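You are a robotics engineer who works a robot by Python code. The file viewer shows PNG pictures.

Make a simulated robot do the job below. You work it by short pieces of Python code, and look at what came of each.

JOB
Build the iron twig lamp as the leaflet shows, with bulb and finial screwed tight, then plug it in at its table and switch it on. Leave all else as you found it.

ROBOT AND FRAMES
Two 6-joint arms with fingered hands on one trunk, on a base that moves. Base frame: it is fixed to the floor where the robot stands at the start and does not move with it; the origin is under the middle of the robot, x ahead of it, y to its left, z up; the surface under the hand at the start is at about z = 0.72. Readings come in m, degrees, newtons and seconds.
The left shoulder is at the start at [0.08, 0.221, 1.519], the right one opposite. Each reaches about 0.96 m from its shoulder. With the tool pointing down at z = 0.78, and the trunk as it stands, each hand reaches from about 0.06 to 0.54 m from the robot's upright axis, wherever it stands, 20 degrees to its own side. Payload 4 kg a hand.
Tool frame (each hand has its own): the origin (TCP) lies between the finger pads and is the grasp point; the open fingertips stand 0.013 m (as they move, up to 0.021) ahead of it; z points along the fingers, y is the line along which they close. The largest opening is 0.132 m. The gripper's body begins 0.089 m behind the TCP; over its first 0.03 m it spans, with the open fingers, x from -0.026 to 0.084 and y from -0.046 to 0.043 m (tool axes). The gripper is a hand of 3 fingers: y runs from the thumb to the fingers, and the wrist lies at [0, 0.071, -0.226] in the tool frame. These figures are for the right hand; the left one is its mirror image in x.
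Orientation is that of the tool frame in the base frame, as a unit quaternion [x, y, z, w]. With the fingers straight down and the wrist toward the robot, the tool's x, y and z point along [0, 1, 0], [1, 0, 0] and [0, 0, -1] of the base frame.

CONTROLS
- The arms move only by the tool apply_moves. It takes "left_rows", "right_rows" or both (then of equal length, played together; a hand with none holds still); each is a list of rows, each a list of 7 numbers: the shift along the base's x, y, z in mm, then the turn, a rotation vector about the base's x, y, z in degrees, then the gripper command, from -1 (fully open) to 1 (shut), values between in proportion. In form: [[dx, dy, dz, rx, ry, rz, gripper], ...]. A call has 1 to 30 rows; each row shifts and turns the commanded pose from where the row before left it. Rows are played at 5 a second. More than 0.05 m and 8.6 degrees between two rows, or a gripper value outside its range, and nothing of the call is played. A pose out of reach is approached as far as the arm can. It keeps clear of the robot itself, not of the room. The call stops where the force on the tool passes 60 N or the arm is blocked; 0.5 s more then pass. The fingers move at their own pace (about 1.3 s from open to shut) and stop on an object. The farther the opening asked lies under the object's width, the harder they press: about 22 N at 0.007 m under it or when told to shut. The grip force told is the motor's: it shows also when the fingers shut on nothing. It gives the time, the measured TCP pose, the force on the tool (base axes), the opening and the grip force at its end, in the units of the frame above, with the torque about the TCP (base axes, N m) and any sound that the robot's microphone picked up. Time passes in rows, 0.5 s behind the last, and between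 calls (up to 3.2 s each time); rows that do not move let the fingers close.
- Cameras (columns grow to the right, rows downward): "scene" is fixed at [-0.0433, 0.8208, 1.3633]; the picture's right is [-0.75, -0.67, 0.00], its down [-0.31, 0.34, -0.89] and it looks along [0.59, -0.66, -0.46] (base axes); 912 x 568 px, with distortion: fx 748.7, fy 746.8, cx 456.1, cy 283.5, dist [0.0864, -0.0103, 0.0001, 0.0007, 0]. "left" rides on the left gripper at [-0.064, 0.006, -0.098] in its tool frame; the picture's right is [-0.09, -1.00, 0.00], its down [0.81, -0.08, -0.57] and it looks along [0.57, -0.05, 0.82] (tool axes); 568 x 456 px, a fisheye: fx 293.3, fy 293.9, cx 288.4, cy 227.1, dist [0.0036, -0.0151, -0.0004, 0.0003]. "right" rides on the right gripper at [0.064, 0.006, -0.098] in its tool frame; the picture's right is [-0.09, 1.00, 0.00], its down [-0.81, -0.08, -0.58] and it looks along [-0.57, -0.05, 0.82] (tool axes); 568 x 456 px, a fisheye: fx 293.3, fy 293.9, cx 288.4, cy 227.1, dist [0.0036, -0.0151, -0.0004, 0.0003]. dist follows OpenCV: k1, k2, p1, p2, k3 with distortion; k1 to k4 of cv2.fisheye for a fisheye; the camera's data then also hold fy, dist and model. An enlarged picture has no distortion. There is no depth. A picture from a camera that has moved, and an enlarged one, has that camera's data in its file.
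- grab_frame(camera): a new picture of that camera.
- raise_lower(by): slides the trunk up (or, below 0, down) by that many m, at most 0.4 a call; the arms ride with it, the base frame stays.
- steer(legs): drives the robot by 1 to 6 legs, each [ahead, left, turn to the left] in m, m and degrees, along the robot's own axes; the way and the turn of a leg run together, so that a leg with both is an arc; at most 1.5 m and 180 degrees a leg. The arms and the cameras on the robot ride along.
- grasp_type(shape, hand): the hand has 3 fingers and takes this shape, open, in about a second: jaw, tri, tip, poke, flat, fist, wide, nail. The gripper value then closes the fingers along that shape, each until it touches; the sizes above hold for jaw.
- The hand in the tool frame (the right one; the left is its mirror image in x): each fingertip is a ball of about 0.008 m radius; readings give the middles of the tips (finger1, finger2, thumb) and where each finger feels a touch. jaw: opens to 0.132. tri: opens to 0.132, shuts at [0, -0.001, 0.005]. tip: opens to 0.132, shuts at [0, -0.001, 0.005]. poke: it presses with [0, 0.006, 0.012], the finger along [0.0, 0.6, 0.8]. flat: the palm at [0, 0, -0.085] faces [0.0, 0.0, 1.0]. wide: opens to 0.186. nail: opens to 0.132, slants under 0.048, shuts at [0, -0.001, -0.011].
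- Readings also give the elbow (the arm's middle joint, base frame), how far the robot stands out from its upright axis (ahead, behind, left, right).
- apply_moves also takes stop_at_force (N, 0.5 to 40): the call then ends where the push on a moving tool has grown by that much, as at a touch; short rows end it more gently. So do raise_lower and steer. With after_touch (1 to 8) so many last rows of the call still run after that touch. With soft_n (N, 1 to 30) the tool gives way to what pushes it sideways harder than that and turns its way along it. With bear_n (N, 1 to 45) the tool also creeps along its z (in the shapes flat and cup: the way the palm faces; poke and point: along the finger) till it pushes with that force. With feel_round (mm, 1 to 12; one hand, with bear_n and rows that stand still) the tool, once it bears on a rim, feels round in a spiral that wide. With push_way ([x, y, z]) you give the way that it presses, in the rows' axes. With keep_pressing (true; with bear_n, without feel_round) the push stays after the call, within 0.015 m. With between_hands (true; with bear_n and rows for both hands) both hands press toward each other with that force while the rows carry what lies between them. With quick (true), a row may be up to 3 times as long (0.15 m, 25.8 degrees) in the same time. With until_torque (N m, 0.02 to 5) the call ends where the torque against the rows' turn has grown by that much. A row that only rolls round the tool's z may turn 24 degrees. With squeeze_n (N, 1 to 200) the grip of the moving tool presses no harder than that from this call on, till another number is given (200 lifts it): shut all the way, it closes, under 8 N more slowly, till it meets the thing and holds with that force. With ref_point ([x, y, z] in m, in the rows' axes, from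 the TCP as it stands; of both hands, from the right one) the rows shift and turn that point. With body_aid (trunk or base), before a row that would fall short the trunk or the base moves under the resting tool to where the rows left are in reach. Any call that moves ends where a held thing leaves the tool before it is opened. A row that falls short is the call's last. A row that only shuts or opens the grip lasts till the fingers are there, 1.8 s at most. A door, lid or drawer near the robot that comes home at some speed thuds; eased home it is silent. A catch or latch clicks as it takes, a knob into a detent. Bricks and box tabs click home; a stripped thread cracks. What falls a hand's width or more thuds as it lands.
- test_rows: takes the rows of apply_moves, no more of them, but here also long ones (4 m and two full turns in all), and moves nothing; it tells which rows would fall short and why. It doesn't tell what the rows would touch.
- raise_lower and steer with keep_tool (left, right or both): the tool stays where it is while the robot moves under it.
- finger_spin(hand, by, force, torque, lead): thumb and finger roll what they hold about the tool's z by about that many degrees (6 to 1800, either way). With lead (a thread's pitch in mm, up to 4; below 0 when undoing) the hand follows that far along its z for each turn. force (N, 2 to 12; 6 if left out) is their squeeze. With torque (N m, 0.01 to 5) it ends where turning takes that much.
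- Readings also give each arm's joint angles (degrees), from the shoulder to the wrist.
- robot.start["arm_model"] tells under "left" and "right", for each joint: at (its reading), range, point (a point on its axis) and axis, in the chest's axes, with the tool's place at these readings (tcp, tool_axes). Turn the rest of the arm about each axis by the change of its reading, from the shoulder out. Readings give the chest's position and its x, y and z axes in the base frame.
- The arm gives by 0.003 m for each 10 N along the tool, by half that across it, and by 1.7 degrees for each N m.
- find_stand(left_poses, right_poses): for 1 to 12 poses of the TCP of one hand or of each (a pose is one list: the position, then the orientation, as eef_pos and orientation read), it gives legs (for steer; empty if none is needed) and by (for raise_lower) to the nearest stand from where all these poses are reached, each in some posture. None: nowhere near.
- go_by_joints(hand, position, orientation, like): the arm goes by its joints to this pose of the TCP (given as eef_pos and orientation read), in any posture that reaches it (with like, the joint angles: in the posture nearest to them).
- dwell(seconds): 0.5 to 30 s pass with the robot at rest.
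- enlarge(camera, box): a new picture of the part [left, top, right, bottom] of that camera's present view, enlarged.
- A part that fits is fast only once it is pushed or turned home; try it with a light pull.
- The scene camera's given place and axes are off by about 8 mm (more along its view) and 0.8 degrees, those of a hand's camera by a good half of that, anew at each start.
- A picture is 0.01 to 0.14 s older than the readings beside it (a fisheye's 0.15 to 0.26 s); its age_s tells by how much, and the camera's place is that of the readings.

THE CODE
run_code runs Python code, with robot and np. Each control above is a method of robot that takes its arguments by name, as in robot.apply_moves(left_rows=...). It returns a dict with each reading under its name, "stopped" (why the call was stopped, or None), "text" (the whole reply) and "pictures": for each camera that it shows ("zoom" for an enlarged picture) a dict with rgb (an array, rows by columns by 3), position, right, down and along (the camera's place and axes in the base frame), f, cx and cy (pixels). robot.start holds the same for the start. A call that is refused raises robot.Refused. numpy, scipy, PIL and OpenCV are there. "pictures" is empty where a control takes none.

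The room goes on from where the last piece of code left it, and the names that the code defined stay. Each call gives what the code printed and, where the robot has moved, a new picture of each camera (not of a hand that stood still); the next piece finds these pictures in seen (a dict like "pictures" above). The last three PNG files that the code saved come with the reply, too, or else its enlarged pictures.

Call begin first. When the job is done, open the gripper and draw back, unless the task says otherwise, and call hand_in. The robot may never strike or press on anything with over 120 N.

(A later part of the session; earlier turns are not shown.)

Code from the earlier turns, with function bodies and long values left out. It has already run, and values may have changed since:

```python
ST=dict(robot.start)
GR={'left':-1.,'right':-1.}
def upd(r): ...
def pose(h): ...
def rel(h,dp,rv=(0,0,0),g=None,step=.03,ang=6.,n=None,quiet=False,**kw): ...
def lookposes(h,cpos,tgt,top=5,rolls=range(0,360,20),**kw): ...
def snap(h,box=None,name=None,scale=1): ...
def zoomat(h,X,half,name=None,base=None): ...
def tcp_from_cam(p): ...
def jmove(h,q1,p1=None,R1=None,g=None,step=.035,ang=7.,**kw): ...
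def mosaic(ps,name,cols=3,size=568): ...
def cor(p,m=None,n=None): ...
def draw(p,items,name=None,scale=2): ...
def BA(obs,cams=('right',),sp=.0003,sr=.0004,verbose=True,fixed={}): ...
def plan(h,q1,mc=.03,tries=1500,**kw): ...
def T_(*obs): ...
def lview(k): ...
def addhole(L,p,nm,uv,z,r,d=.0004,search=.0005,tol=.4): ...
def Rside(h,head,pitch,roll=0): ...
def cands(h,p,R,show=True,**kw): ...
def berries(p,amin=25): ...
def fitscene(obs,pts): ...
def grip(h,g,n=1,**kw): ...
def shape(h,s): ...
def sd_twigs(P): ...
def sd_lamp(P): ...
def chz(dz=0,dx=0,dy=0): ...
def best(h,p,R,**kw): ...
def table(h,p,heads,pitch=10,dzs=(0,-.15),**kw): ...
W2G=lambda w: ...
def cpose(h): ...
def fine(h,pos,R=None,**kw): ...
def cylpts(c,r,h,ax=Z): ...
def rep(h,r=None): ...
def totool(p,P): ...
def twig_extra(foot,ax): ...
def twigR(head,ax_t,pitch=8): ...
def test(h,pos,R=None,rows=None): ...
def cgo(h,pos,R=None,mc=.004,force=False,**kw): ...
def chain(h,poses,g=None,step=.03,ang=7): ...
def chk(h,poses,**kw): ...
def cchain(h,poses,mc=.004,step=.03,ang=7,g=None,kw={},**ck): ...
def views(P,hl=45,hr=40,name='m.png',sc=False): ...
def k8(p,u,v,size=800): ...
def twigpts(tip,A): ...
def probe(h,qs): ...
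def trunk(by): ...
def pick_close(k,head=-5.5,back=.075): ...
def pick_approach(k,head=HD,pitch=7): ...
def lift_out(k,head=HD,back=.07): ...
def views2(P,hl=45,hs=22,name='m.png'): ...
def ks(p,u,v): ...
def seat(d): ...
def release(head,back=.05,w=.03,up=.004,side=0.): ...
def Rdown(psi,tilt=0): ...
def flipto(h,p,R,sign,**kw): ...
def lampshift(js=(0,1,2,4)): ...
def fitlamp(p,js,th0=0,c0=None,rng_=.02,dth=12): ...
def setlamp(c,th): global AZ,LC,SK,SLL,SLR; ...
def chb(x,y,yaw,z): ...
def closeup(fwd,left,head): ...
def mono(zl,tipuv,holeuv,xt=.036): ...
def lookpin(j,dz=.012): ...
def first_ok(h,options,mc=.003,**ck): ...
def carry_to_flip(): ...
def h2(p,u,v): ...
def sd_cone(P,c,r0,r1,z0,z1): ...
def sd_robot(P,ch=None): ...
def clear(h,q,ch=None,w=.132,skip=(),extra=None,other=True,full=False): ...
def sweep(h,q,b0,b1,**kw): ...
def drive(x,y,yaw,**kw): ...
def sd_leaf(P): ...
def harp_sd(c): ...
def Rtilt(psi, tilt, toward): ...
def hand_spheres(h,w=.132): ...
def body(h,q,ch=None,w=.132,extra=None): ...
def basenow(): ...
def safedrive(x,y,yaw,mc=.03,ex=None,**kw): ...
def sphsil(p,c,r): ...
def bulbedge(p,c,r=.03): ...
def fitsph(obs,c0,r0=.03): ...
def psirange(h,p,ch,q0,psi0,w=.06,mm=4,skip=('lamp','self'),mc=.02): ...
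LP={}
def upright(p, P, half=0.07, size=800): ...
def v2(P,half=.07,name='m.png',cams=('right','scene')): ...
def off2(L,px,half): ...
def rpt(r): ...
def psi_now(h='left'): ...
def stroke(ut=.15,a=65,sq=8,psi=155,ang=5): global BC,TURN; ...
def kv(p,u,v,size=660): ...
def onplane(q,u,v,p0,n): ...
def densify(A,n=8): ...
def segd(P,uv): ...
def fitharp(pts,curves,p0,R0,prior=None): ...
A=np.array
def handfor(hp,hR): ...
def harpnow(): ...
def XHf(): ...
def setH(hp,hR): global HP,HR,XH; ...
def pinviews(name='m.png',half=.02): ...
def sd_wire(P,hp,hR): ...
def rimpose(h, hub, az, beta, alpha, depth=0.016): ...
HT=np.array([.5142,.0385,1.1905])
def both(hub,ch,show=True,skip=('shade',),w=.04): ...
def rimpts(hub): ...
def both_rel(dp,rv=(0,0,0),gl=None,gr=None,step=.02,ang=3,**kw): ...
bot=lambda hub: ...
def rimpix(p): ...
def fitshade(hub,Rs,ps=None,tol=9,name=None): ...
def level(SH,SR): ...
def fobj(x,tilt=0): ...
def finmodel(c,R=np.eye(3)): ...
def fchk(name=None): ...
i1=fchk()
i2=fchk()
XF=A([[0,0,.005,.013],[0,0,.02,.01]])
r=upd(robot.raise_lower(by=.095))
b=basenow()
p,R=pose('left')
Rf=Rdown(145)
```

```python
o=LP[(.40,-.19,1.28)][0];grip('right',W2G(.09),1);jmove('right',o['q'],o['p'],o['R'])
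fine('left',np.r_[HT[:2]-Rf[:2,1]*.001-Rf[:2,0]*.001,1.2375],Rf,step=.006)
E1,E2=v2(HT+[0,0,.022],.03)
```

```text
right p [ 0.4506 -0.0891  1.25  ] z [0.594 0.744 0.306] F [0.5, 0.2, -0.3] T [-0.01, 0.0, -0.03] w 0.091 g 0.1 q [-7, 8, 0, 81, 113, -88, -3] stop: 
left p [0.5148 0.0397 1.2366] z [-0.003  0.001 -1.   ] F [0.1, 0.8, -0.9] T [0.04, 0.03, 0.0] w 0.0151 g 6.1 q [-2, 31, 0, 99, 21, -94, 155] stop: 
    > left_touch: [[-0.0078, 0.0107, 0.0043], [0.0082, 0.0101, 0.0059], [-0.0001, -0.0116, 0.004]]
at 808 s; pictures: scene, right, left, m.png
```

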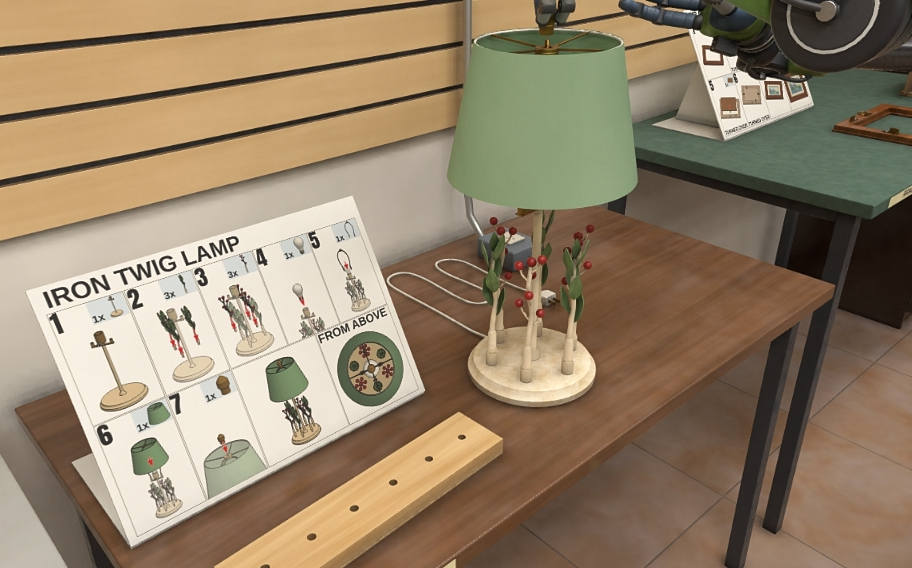

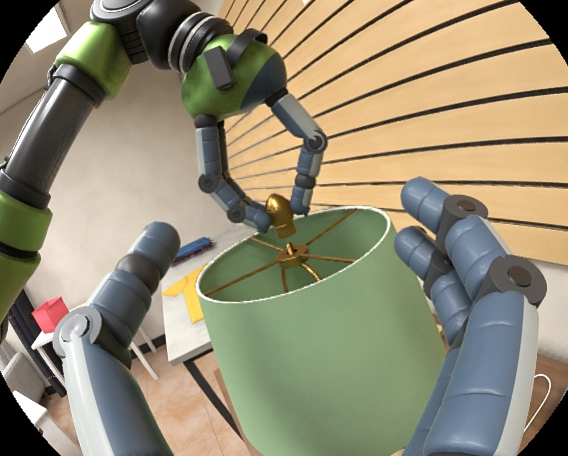

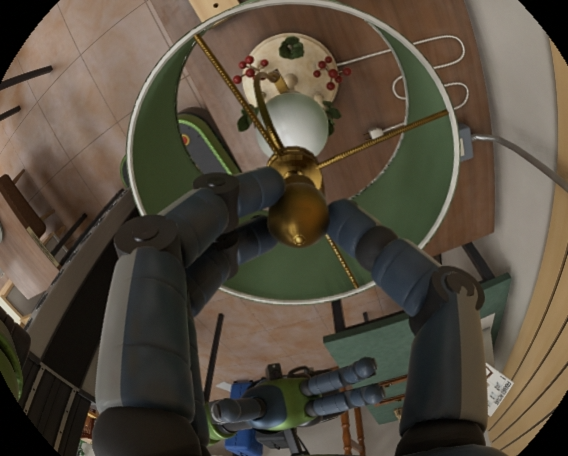

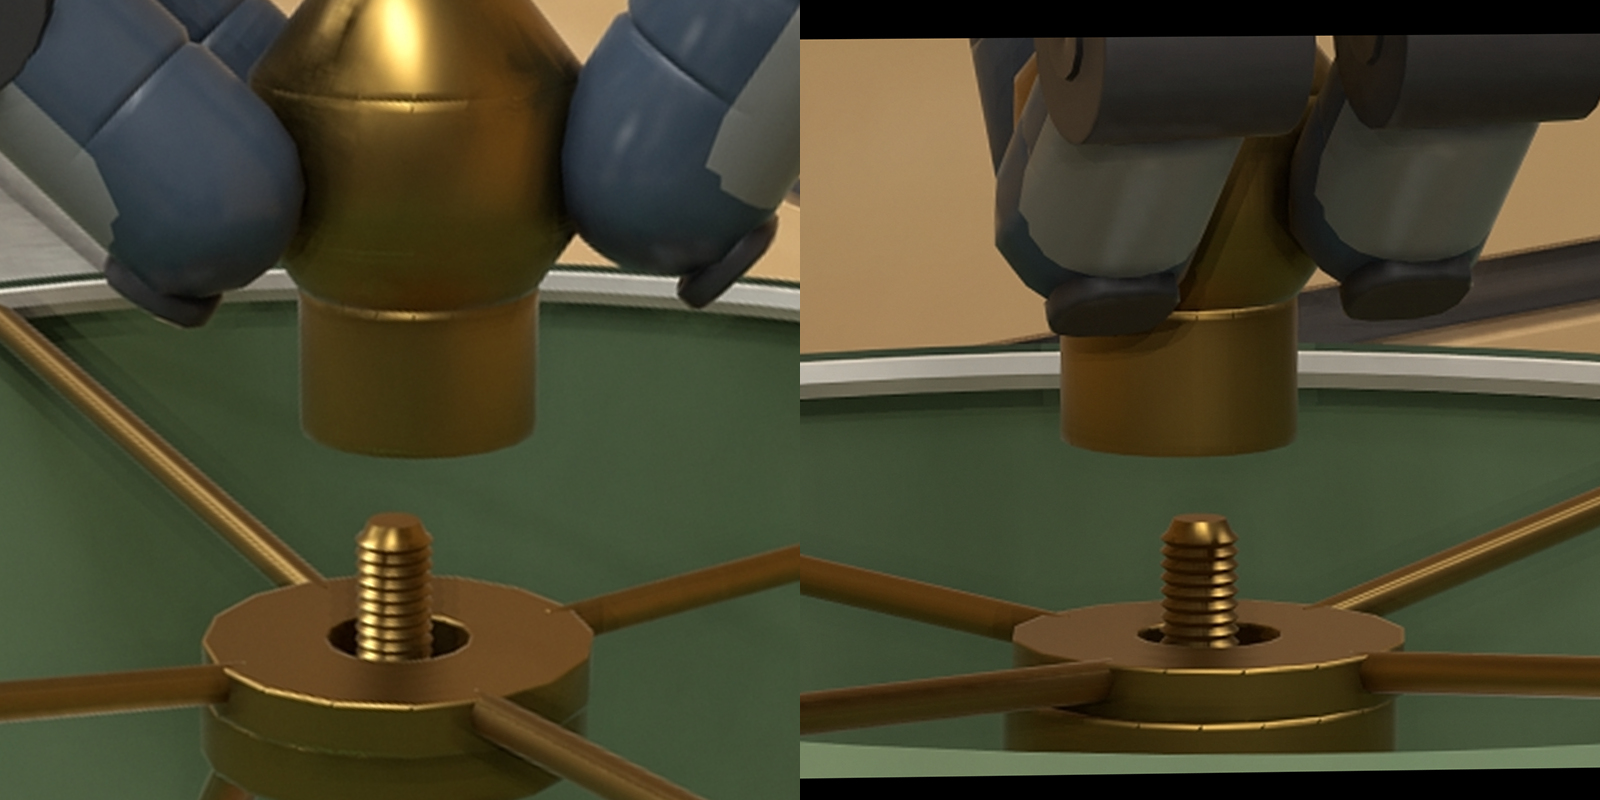

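```python
d=off2([E1,E2],[24.5,-20],.03);print(d)
rel('left',-d+[0,0,-.0045],step=.003)
E1,E2=v2(HT+[0,0,.018],.02)
```

```text
[ 0.002  -0.0002  0.    ]
left p [0.5129 0.0394 1.2312] z [-0.003  0.001 -1.   ] F [-0.1, -0.5, -0.2] T [0.01, -0.01, -0.02] w 0.0155 g 6.2 q [-2, 30, 0, 99, 21, -94, 155] stop: 
    > left_touch: [[-0.0081, 0.011, 0.0055], [0.0083, 0.0098, 0.0061], [0.0001, -0.0113, 0.0037]]
at 809 s; pictures: scene, left, m.png
```

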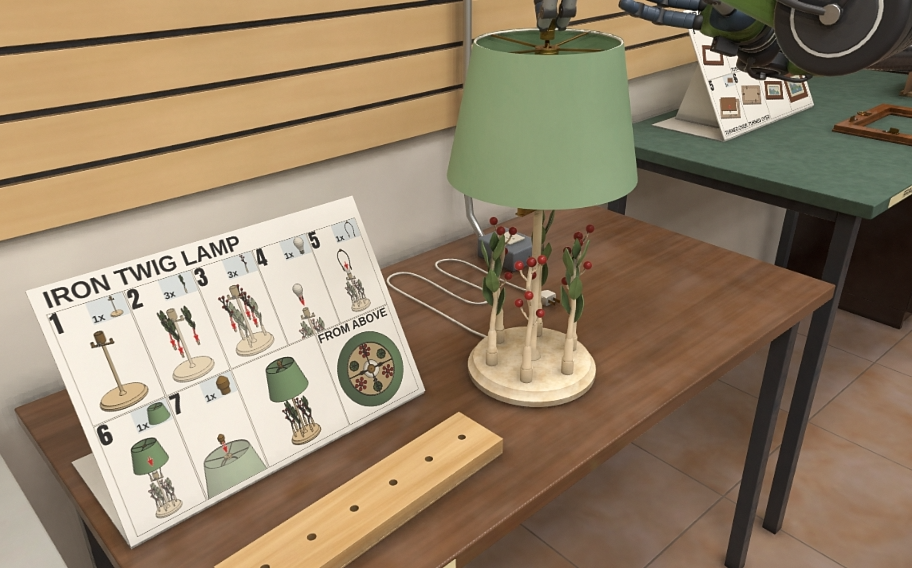

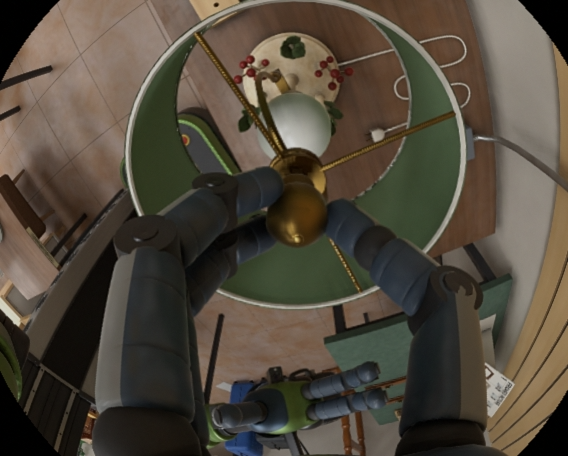

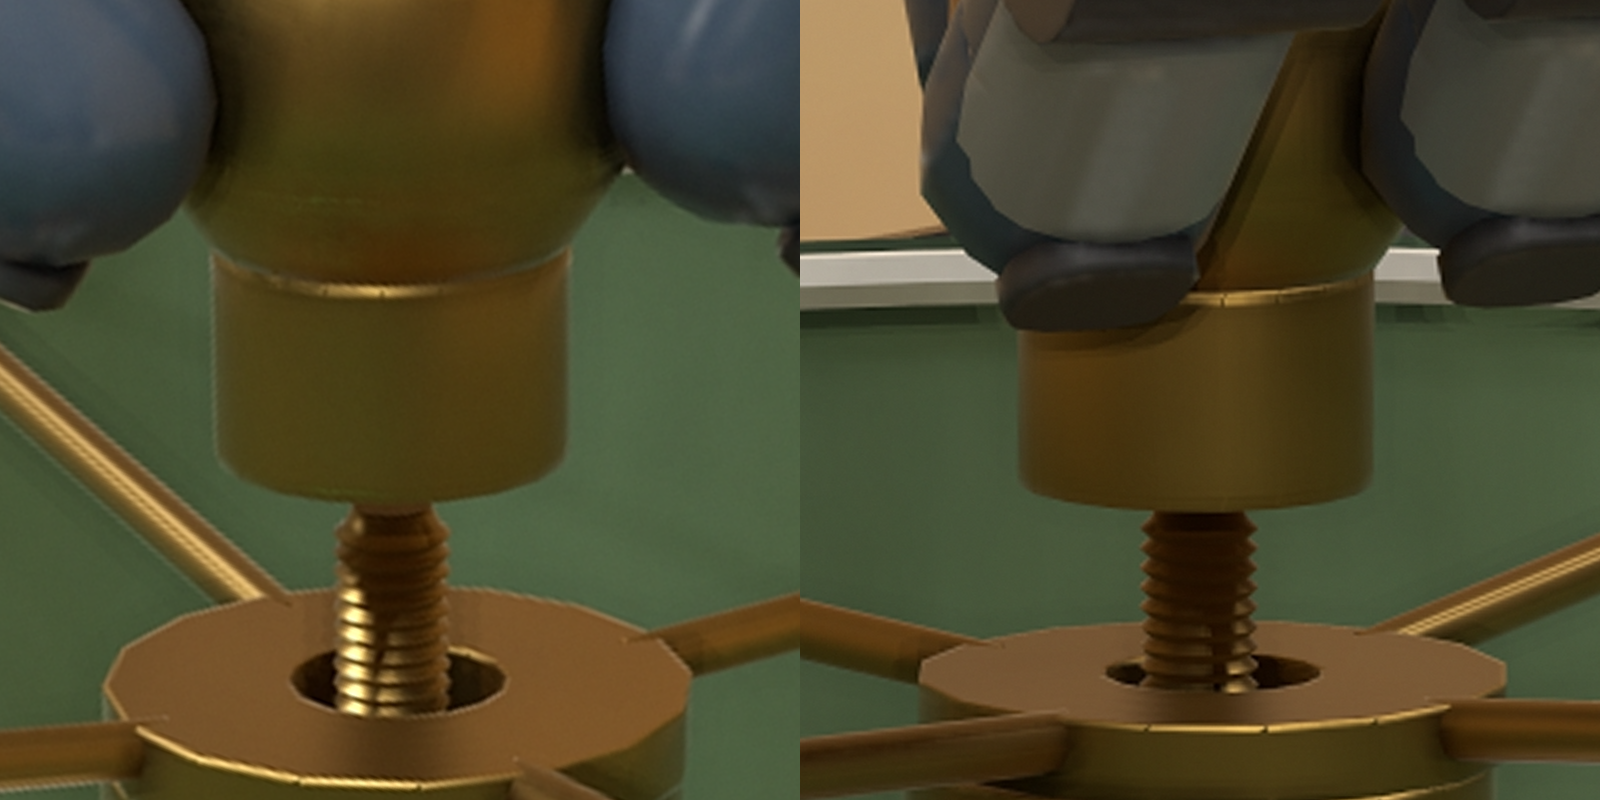

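```python
r=rel('left',[0,0,-.011],step=.001,stop_at_force=2);rpt(r)
E1,E2=v2(HT+[0,0,.018],.025)
```

```text
left p [0.5134 0.0395 1.2258] z [-0.003  0.001 -1.   ] F [1.0, -0.5, 0.0] T [-0.01, 0.02, -0.01] w 0.015 g 5.8 q [-2, 30, 0, 99, 21, -93, 154] stop: stopped in row 8 (left hand): the force on the tool changed by as much as was asked; the commanded pose now li
    > left_touch: [[-0.0079, 0.0117, 0.0061], [0.0079, 0.0093, 0.0054], [-0.0005, -0.011, 0.0041]]
   >> left joints allow a turn about the tool's z of: [50.0, -20.0]
   >> stopped in row 8 (left hand): the force on the tool changed by as much as was asked; the commanded pose now lies on the row's line, as far along as the tool got
at 811 s; pictures: scene, left, m.png
```

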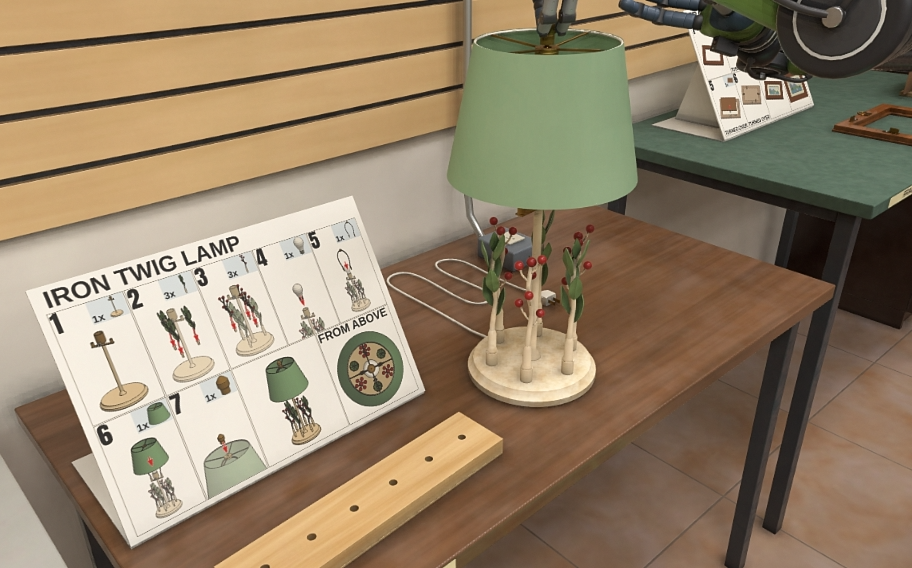

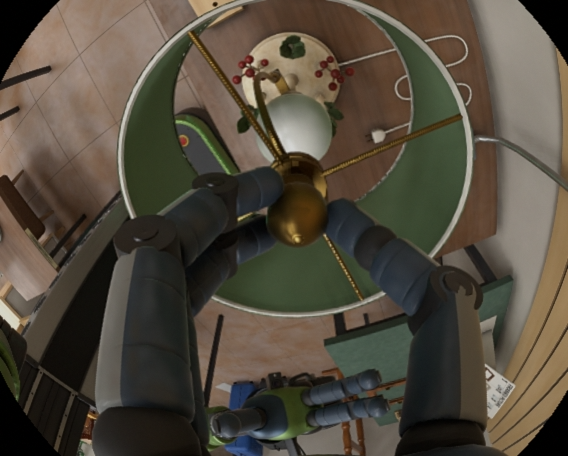

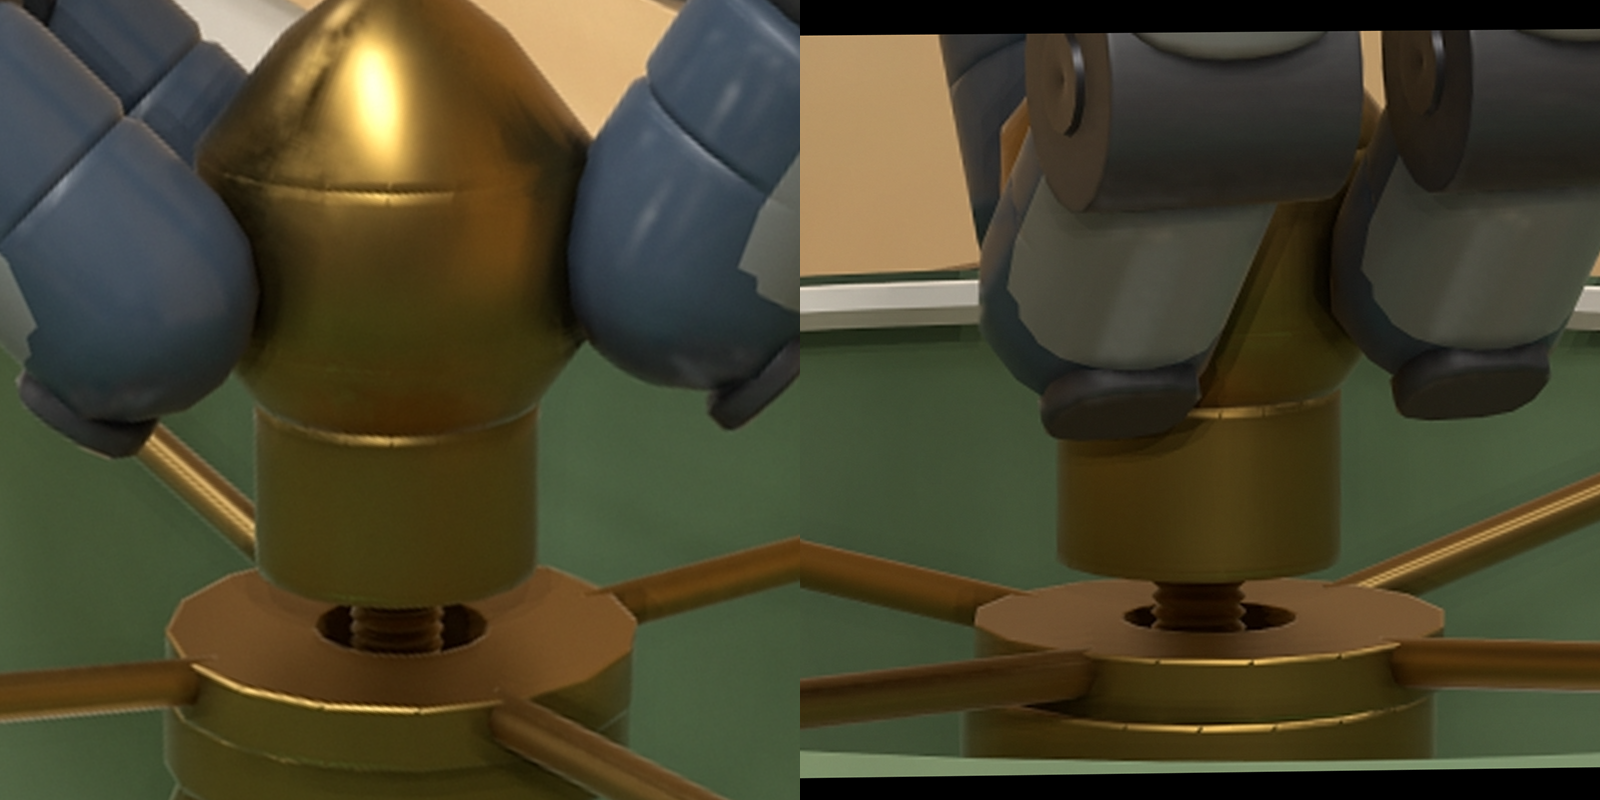

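```python
r=rel('left',[0,0,0],[0,0,-25],ang=4,bear_n=2,until_torque=.08,ref_point=[float(x) for x in Rf[:,1]*.001]);rpt(r)
Ea=v2(HT+[0,0,.018],.025,None)
r=upd(robot.finger_spin(hand='left',by=360,force=6,lead=1.0));rep('left');rpt(r)
Eb=v2(HT+[0,0,.018],.025,None);mosaic(Ea+Eb,'m.png',2,700)
```

```text
left p [0.513  0.0393 1.2254] z [-0.001  0.004 -1.   ] F [-0.5, -0.5, 1.8] T [0.03, 0.01, 0.02] w 0.015 g 6.0 q [0, 32, 0, 94, 35, -101, 134] stop: 
    > left_touch: [[-0.0078, 0.0116, 0.006], [0.0084, 0.0098, 0.0063], [-0.0002, -0.0113, 0.0047]]
   >> left joints allow a turn about the tool's z of: [30.0, -40.0]
left p [0.5133 0.0394 1.2253] z [ 0.004  0.001 -1.   ] F [0.5, 0.0, -0.5] T [0.02, -0.01, 0.07] w 0.0175 g 4.6 q [1, 34, 0, 91, 39, -105, 127] stop: it has come off its thread and is still held
    > left_touch: [[-0.0074, 0.0122, 0.0044], [0.0076, 0.0112, 0.0054], [-0.0009, -0.0108, 0.004]]
    > heard: pop
    > fingers rolled: 150.0
    > strokes: 5
    > stopped: it has come off its thread and is still held
   >> heard: pop
   >> fingers rolled: 150.0
   >> strokes: 5
   >> stopped: it has come off its thread and is still held
at 849 s; pictures: scene, left, m.png
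```

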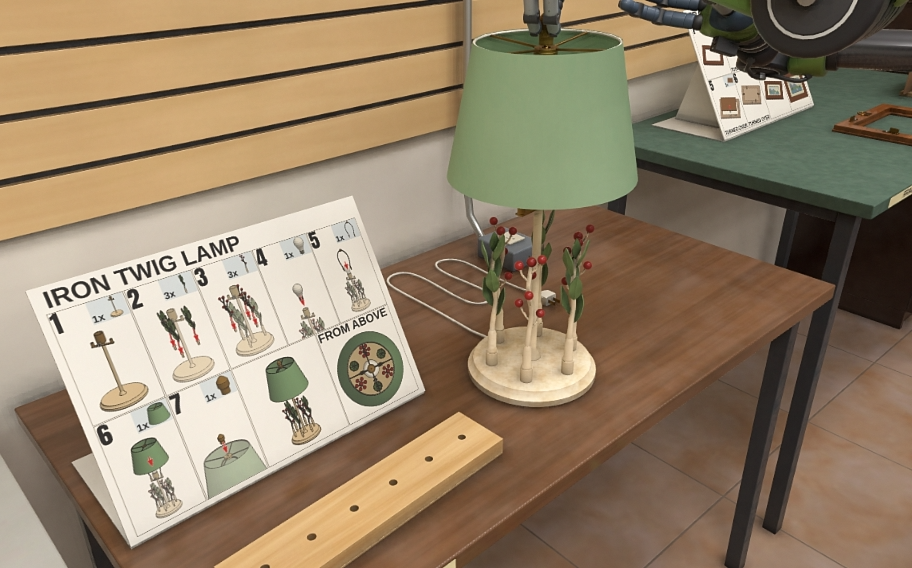

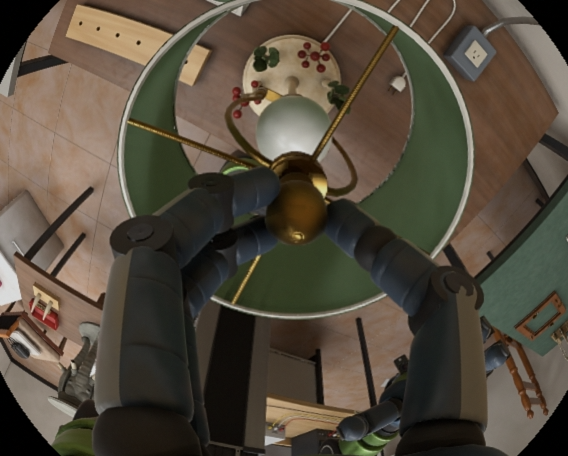

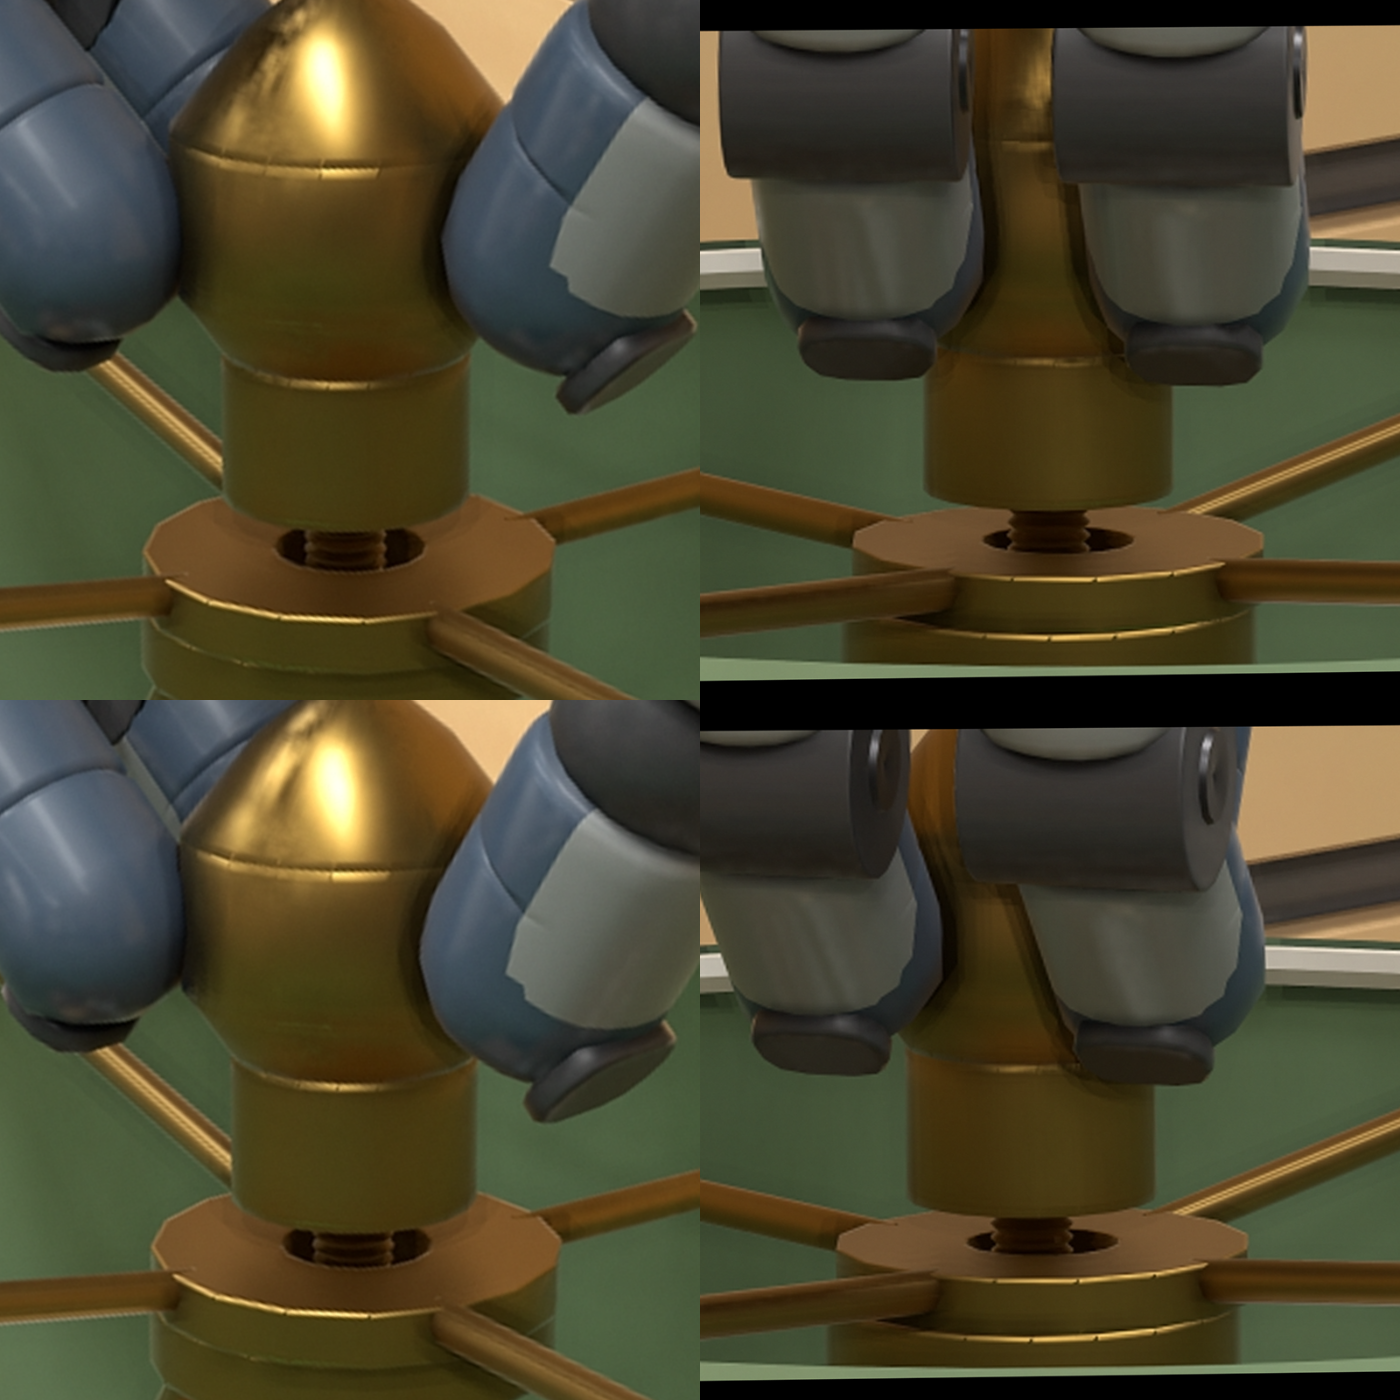

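```python
r=upd(robot.dwell(seconds=.6));Fa=A(ST['left_mean force']);print(Fa)
GR['left']=1.
r=rel('left',[0,0,.003],step=.0006,stop_at_force=4,squeeze_n=6);rpt(r)
r=upd(robot.dwell(seconds=.6));print(A(ST['left_mean force']))
Ec=v2(HT+[0,0,.018],.025,None);z=v2(np.r_[HT[:2],1.0],.06,None,cams=('scene',));mosaic(Ec+z,'m.png',3,660)
```

```text
[-0.58 -0.26 -0.36]
left p [0.5131 0.039  1.2261] z [ 0.002 -0.002 -1.   ] F [-0.1, 0.6, -1.9] T [0.02, 0.0, 0.0] w 0.0169 g 6.2 q [1, 34, 0, 92, 39, -105, 127] stop: 
    > left_touch: [[-0.0094, 0.0121, 0.0058], [0.0067, 0.0111, 0.0048], [-0.0007, -0.0108, 0.0041]]
   >> left joints allow a turn about the tool's z of: [20.0, -50.0]
[ 0.06  0.11 -2.54]
at 852 s; pictures: scene, m.png
```

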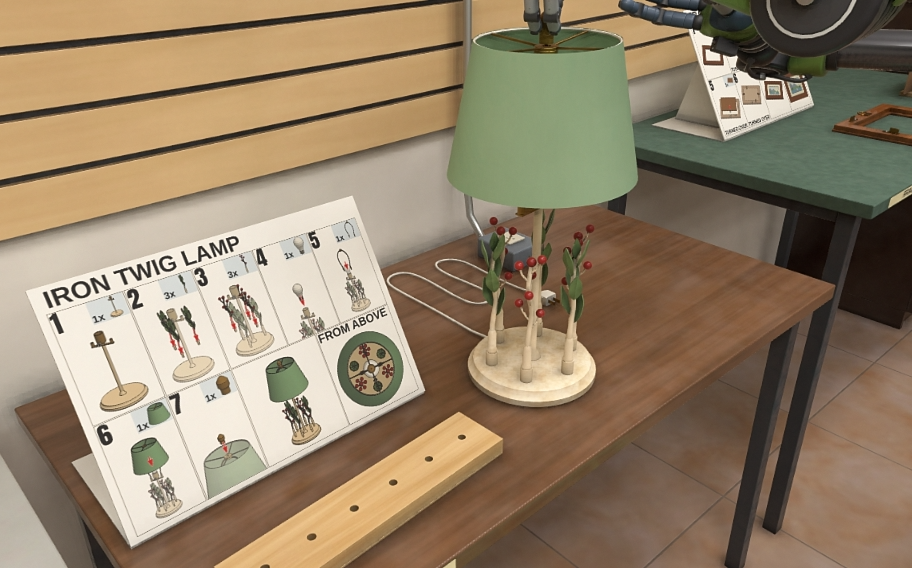

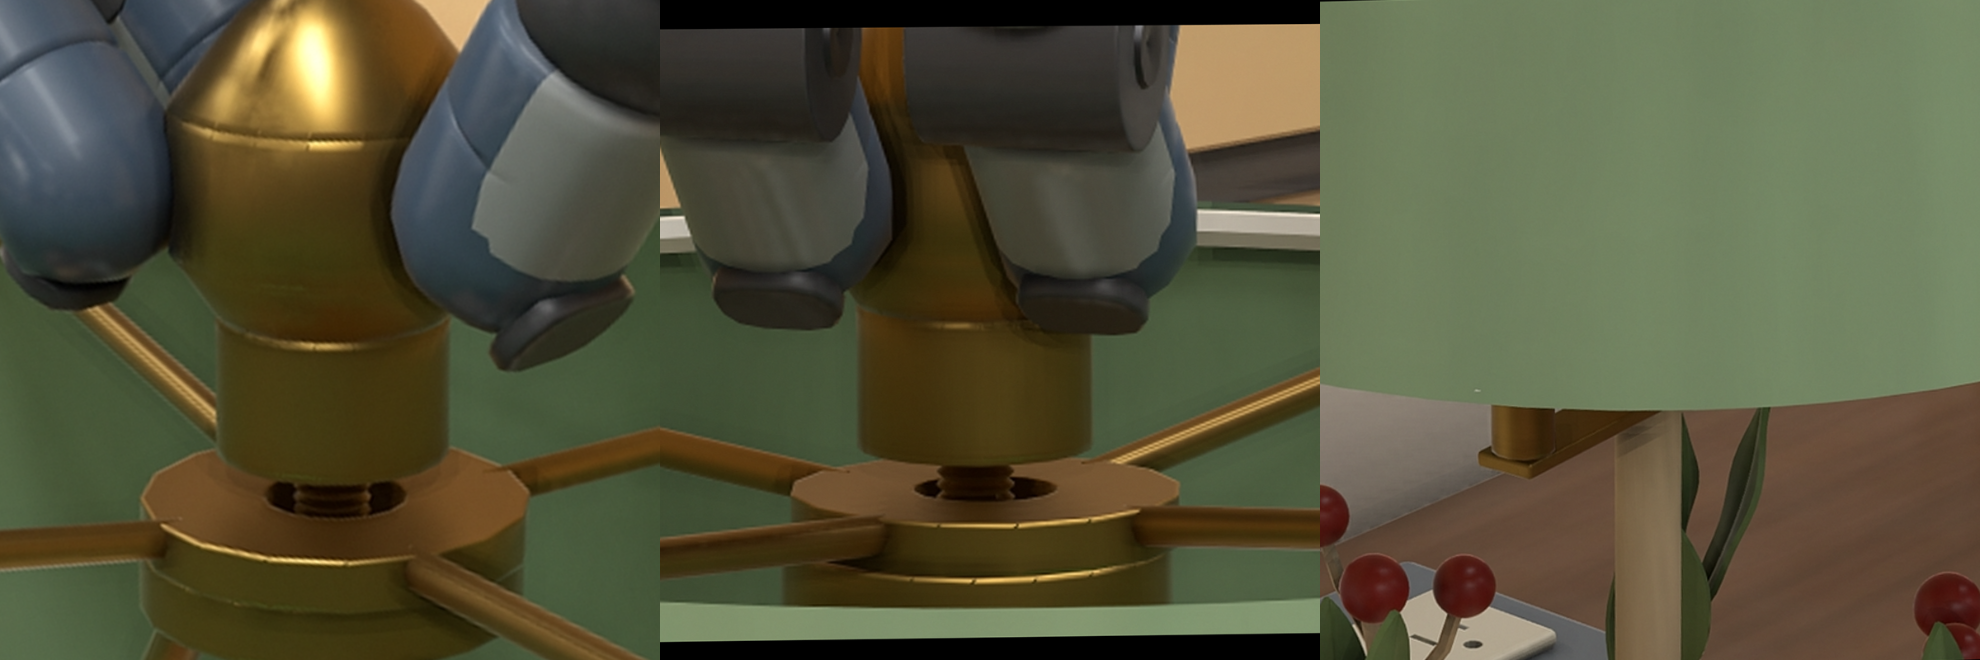

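```python
d=off2(Ec,A([8,-14])*800/700,.025);print(d)
rel('left',-d,step=.001,squeeze_n=9)
r=rel('left',[0,0,-.006],step=.0006,stop_at_force=9);rpt(r)
r=upd(robot.dwell(seconds=.6));print(A(ST['left_mean force']));rpt(r)
Ec=v2(HT+[0,0,.018],.025,None);mosaic(Ec,'m.png',2,700)
```

```text
[0.0009 0.0005 0.    ]
left p [0.512  0.038  1.2274] z [ 0.002  0.    -1.   ] F [-0.2, 0.2, -2.9] T [0.01, 0.0, 0.0] w 0.0175 g 8.4 q [1, 34, 0, 92, 39, -105, 127] stop: 
    > left_touch: [[-0.0087, 0.012, 0.0048], [0.0071, 0.0111, 0.0054], [-0.0009, -0.011, 0.0041]]
left p [0.5117 0.0395 1.2242] z [ 0.004 -0.001 -1.   ] F [0.8, -0.6, 2.8] T [0.0, 0.03, 0.01] w 0.0182 g 8.4 q [1, 34, 0, 91, 39, -105, 127] stop: 
    > left_touch: [[-0.0085, 0.0112, 0.0052], [0.0069, 0.0103, 0.0053], [-0.0002, -0.0108, 0.0032]]
   >> left joints allow a turn about the tool's z of: [20.0, -50.0]
[ 0.19 -0.99  2.9 ]
at 856 s; pictures: scene, left, m.png
```

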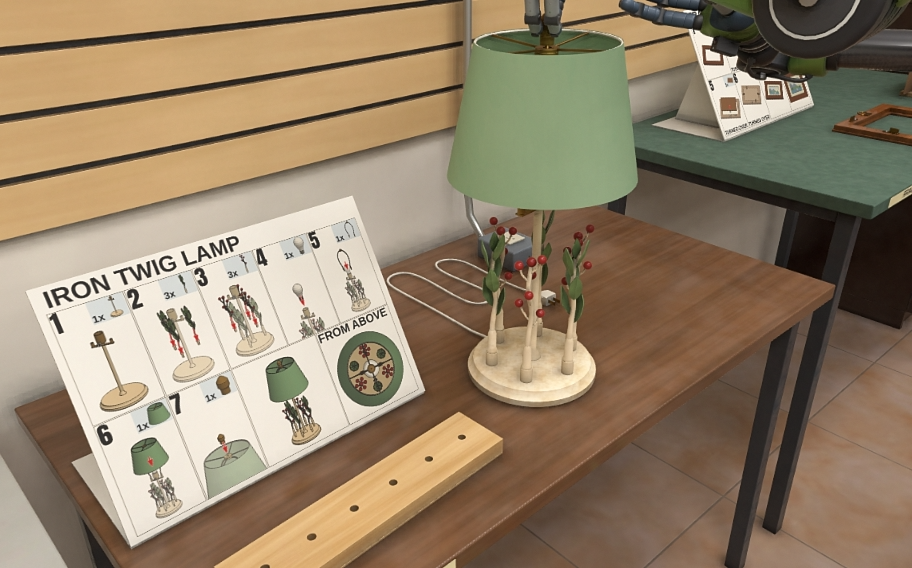

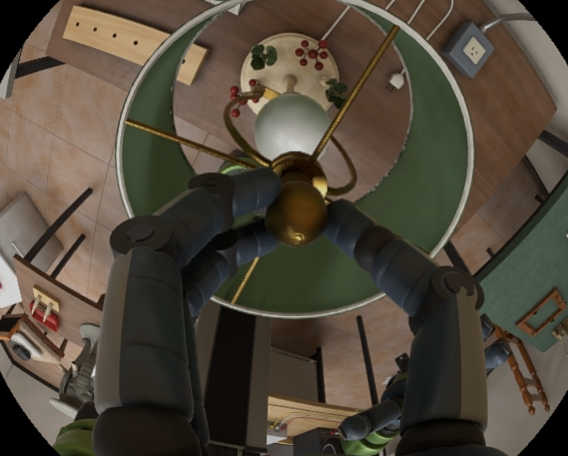

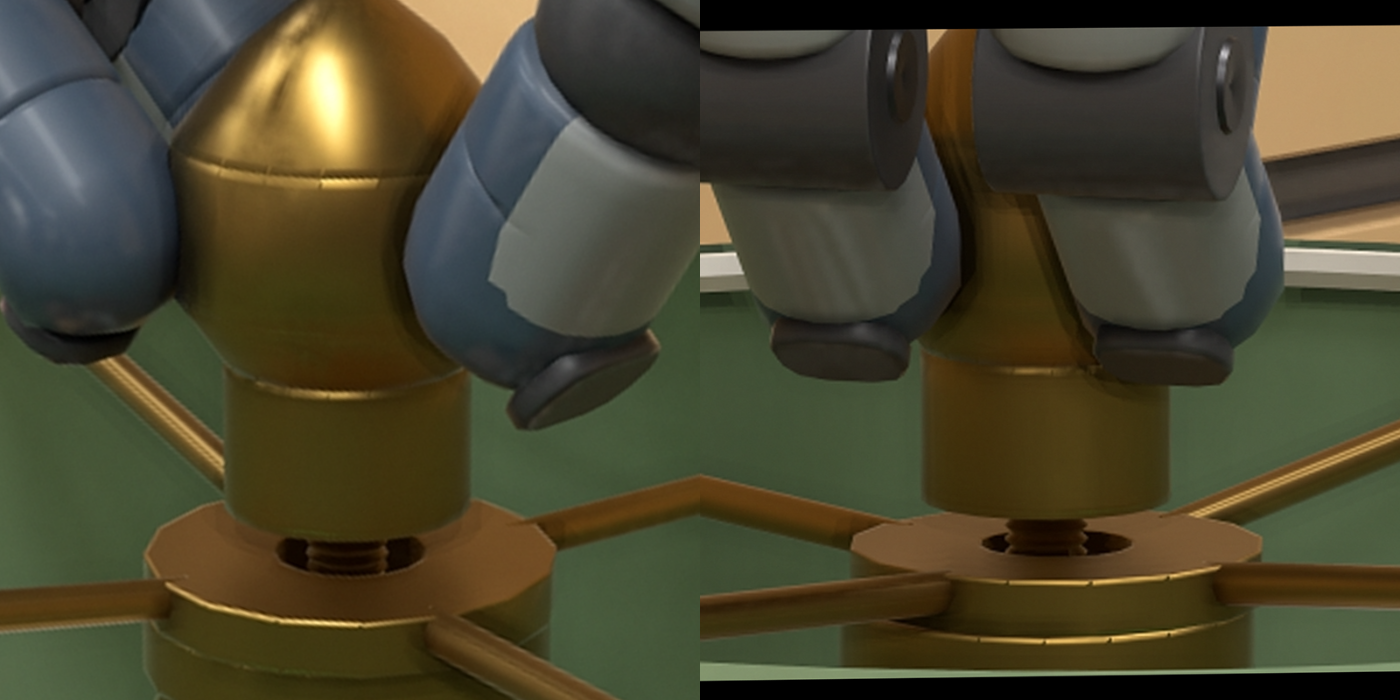

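```python
for i in range(5):
    r=rel('left',[0,0,-.0012],step=.0004,squeeze_n=12,quiet=True);print(ST['left_eef_pos'],ST['left_contact_force'],ST.get('left_touch'),[l for l in r['text'].split('\n') if 'heard' in l])
    if 'snap' in r['text'] or ST['left_contact_force'][2]>11:break
Ec=v2(HT+[0,0,.018],.025,None);mosaic(Ec,'m.png',2,700)
```

```text
[0.5122, 0.0376, 1.224] [0.9, -0.8, 4.6] [[-0.0095, 0.0121, 0.0047], [0.0069, 0.0105, 0.0046], [-0.0005, -0.0111, 0.0036]] []
[0.5122, 0.0373, 1.2237] [0.9, 0.0, 6.8] [[-0.0089, 0.0118, 0.0051], [0.0067, 0.0113, 0.0044], [-0.001, -0.0111, 0.0037]] []
[0.5135, 0.0371, 1.2224] [-1.0, -1.3, 9.3] [[-0.009, 0.0122, 0.0045], [0.0088, 0.011, 0.0056], [-0.0013, -0.0106, 0.003]] []
[0.5134, 0.0371, 1.2224] [0.4, -1.0, 10.7] [[-0.009, 0.0121, 0.0055], [0.0087, 0.0113, 0.0043], [-0.0007, -0.0109, 0.0024]] []
[0.5134, 0.0373, 1.222] [-0.2, -1.6, 13.5] [[-0.0087, 0.0116, 0.0057], [0.0082, 0.0096, 0.0053], [-0.0012, -0.0107, 0.0033]] []
at 859 s; pictures: scene, m.png
```

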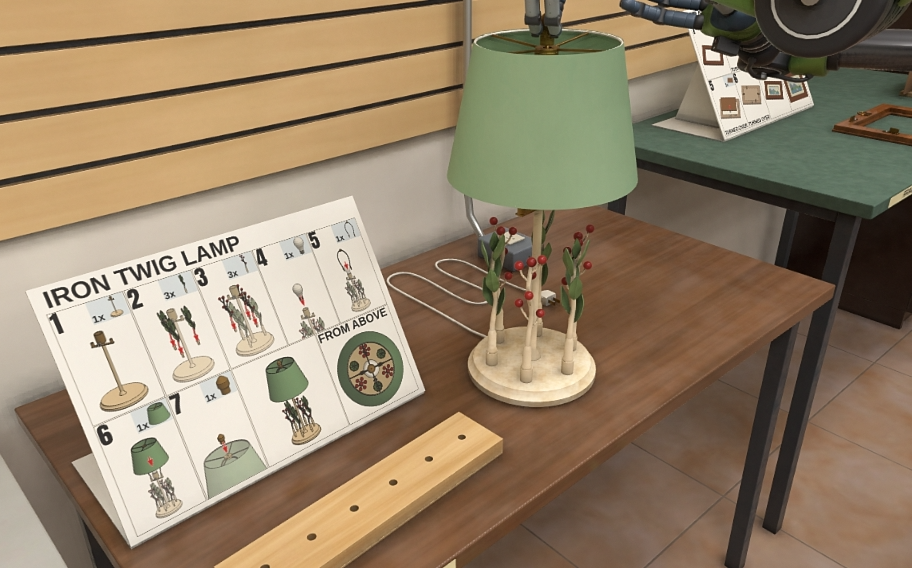

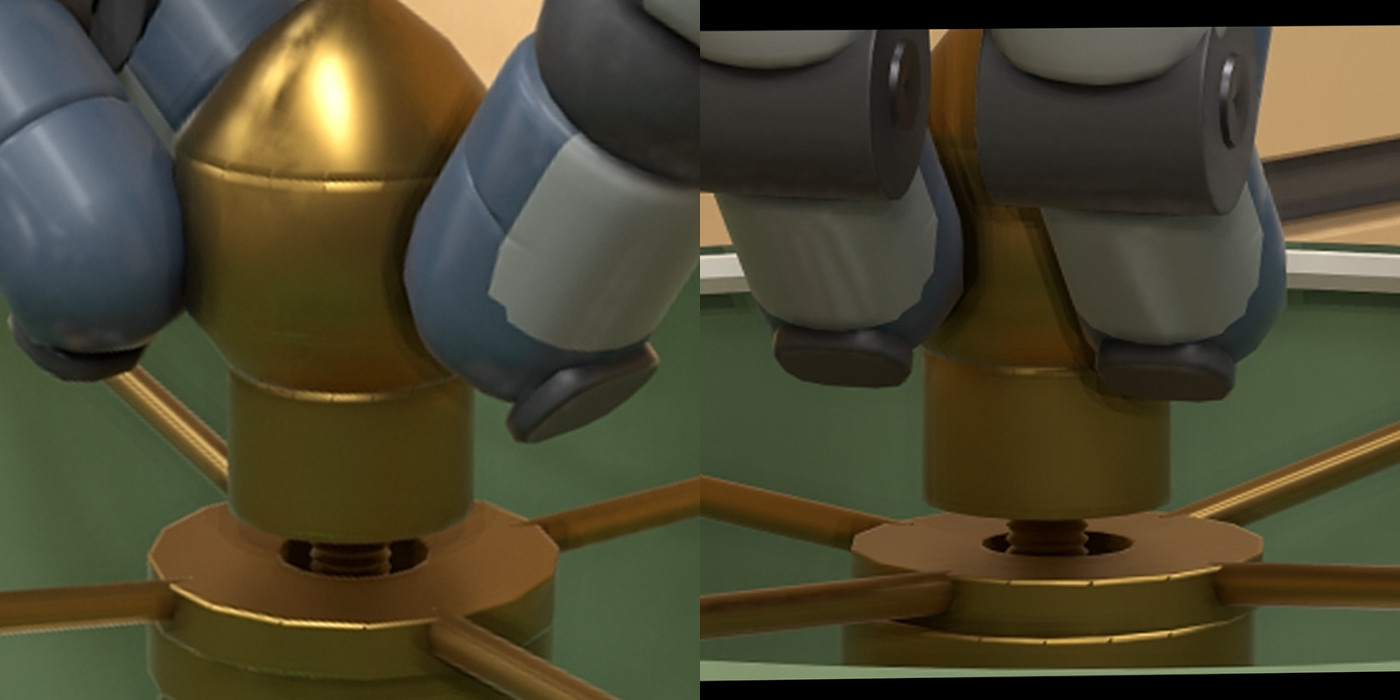

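```python
for i in range(9):
    r=rel('left',[0,0,.002],step=.001,quiet=True);print(ST['left_eef_pos'],ST['left_contact_force'],[l for l in r['text'].split('\n') if 'heard' in l])
    if ST['left_contact_force'][2]<-5 or ST['left_eef_pos'][2]>1.2305:break
Ec=v2(HT+[0,0,.018],.025,None);mosaic(Ec,'m.png',2,700)
```

```text
[0.513, 0.0373, 1.2222] [-0.2, -2.0, 10.7] []
[0.5132, 0.0372, 1.2224] [0.5, -0.5, 7.2] []
[0.5121, 0.0385, 1.224] [0.4, -1.5, 2.4] []
[0.5117, 0.0362, 1.2249] [-0.8, -0.7, -0.6] []
[0.5115, 0.0378, 1.2255] [-0.4, -0.6, 0.0] []
[0.5122, 0.0398, 1.2284] [-0.6, -0.3, -2.3] []
[0.5119, 0.039, 1.2305] [0.2, -0.6, -2.4] []
[0.512, 0.038, 1.2327] [0.6, 0.0, -3.2] []
at 866 s; pictures: scene, left, m.png
```

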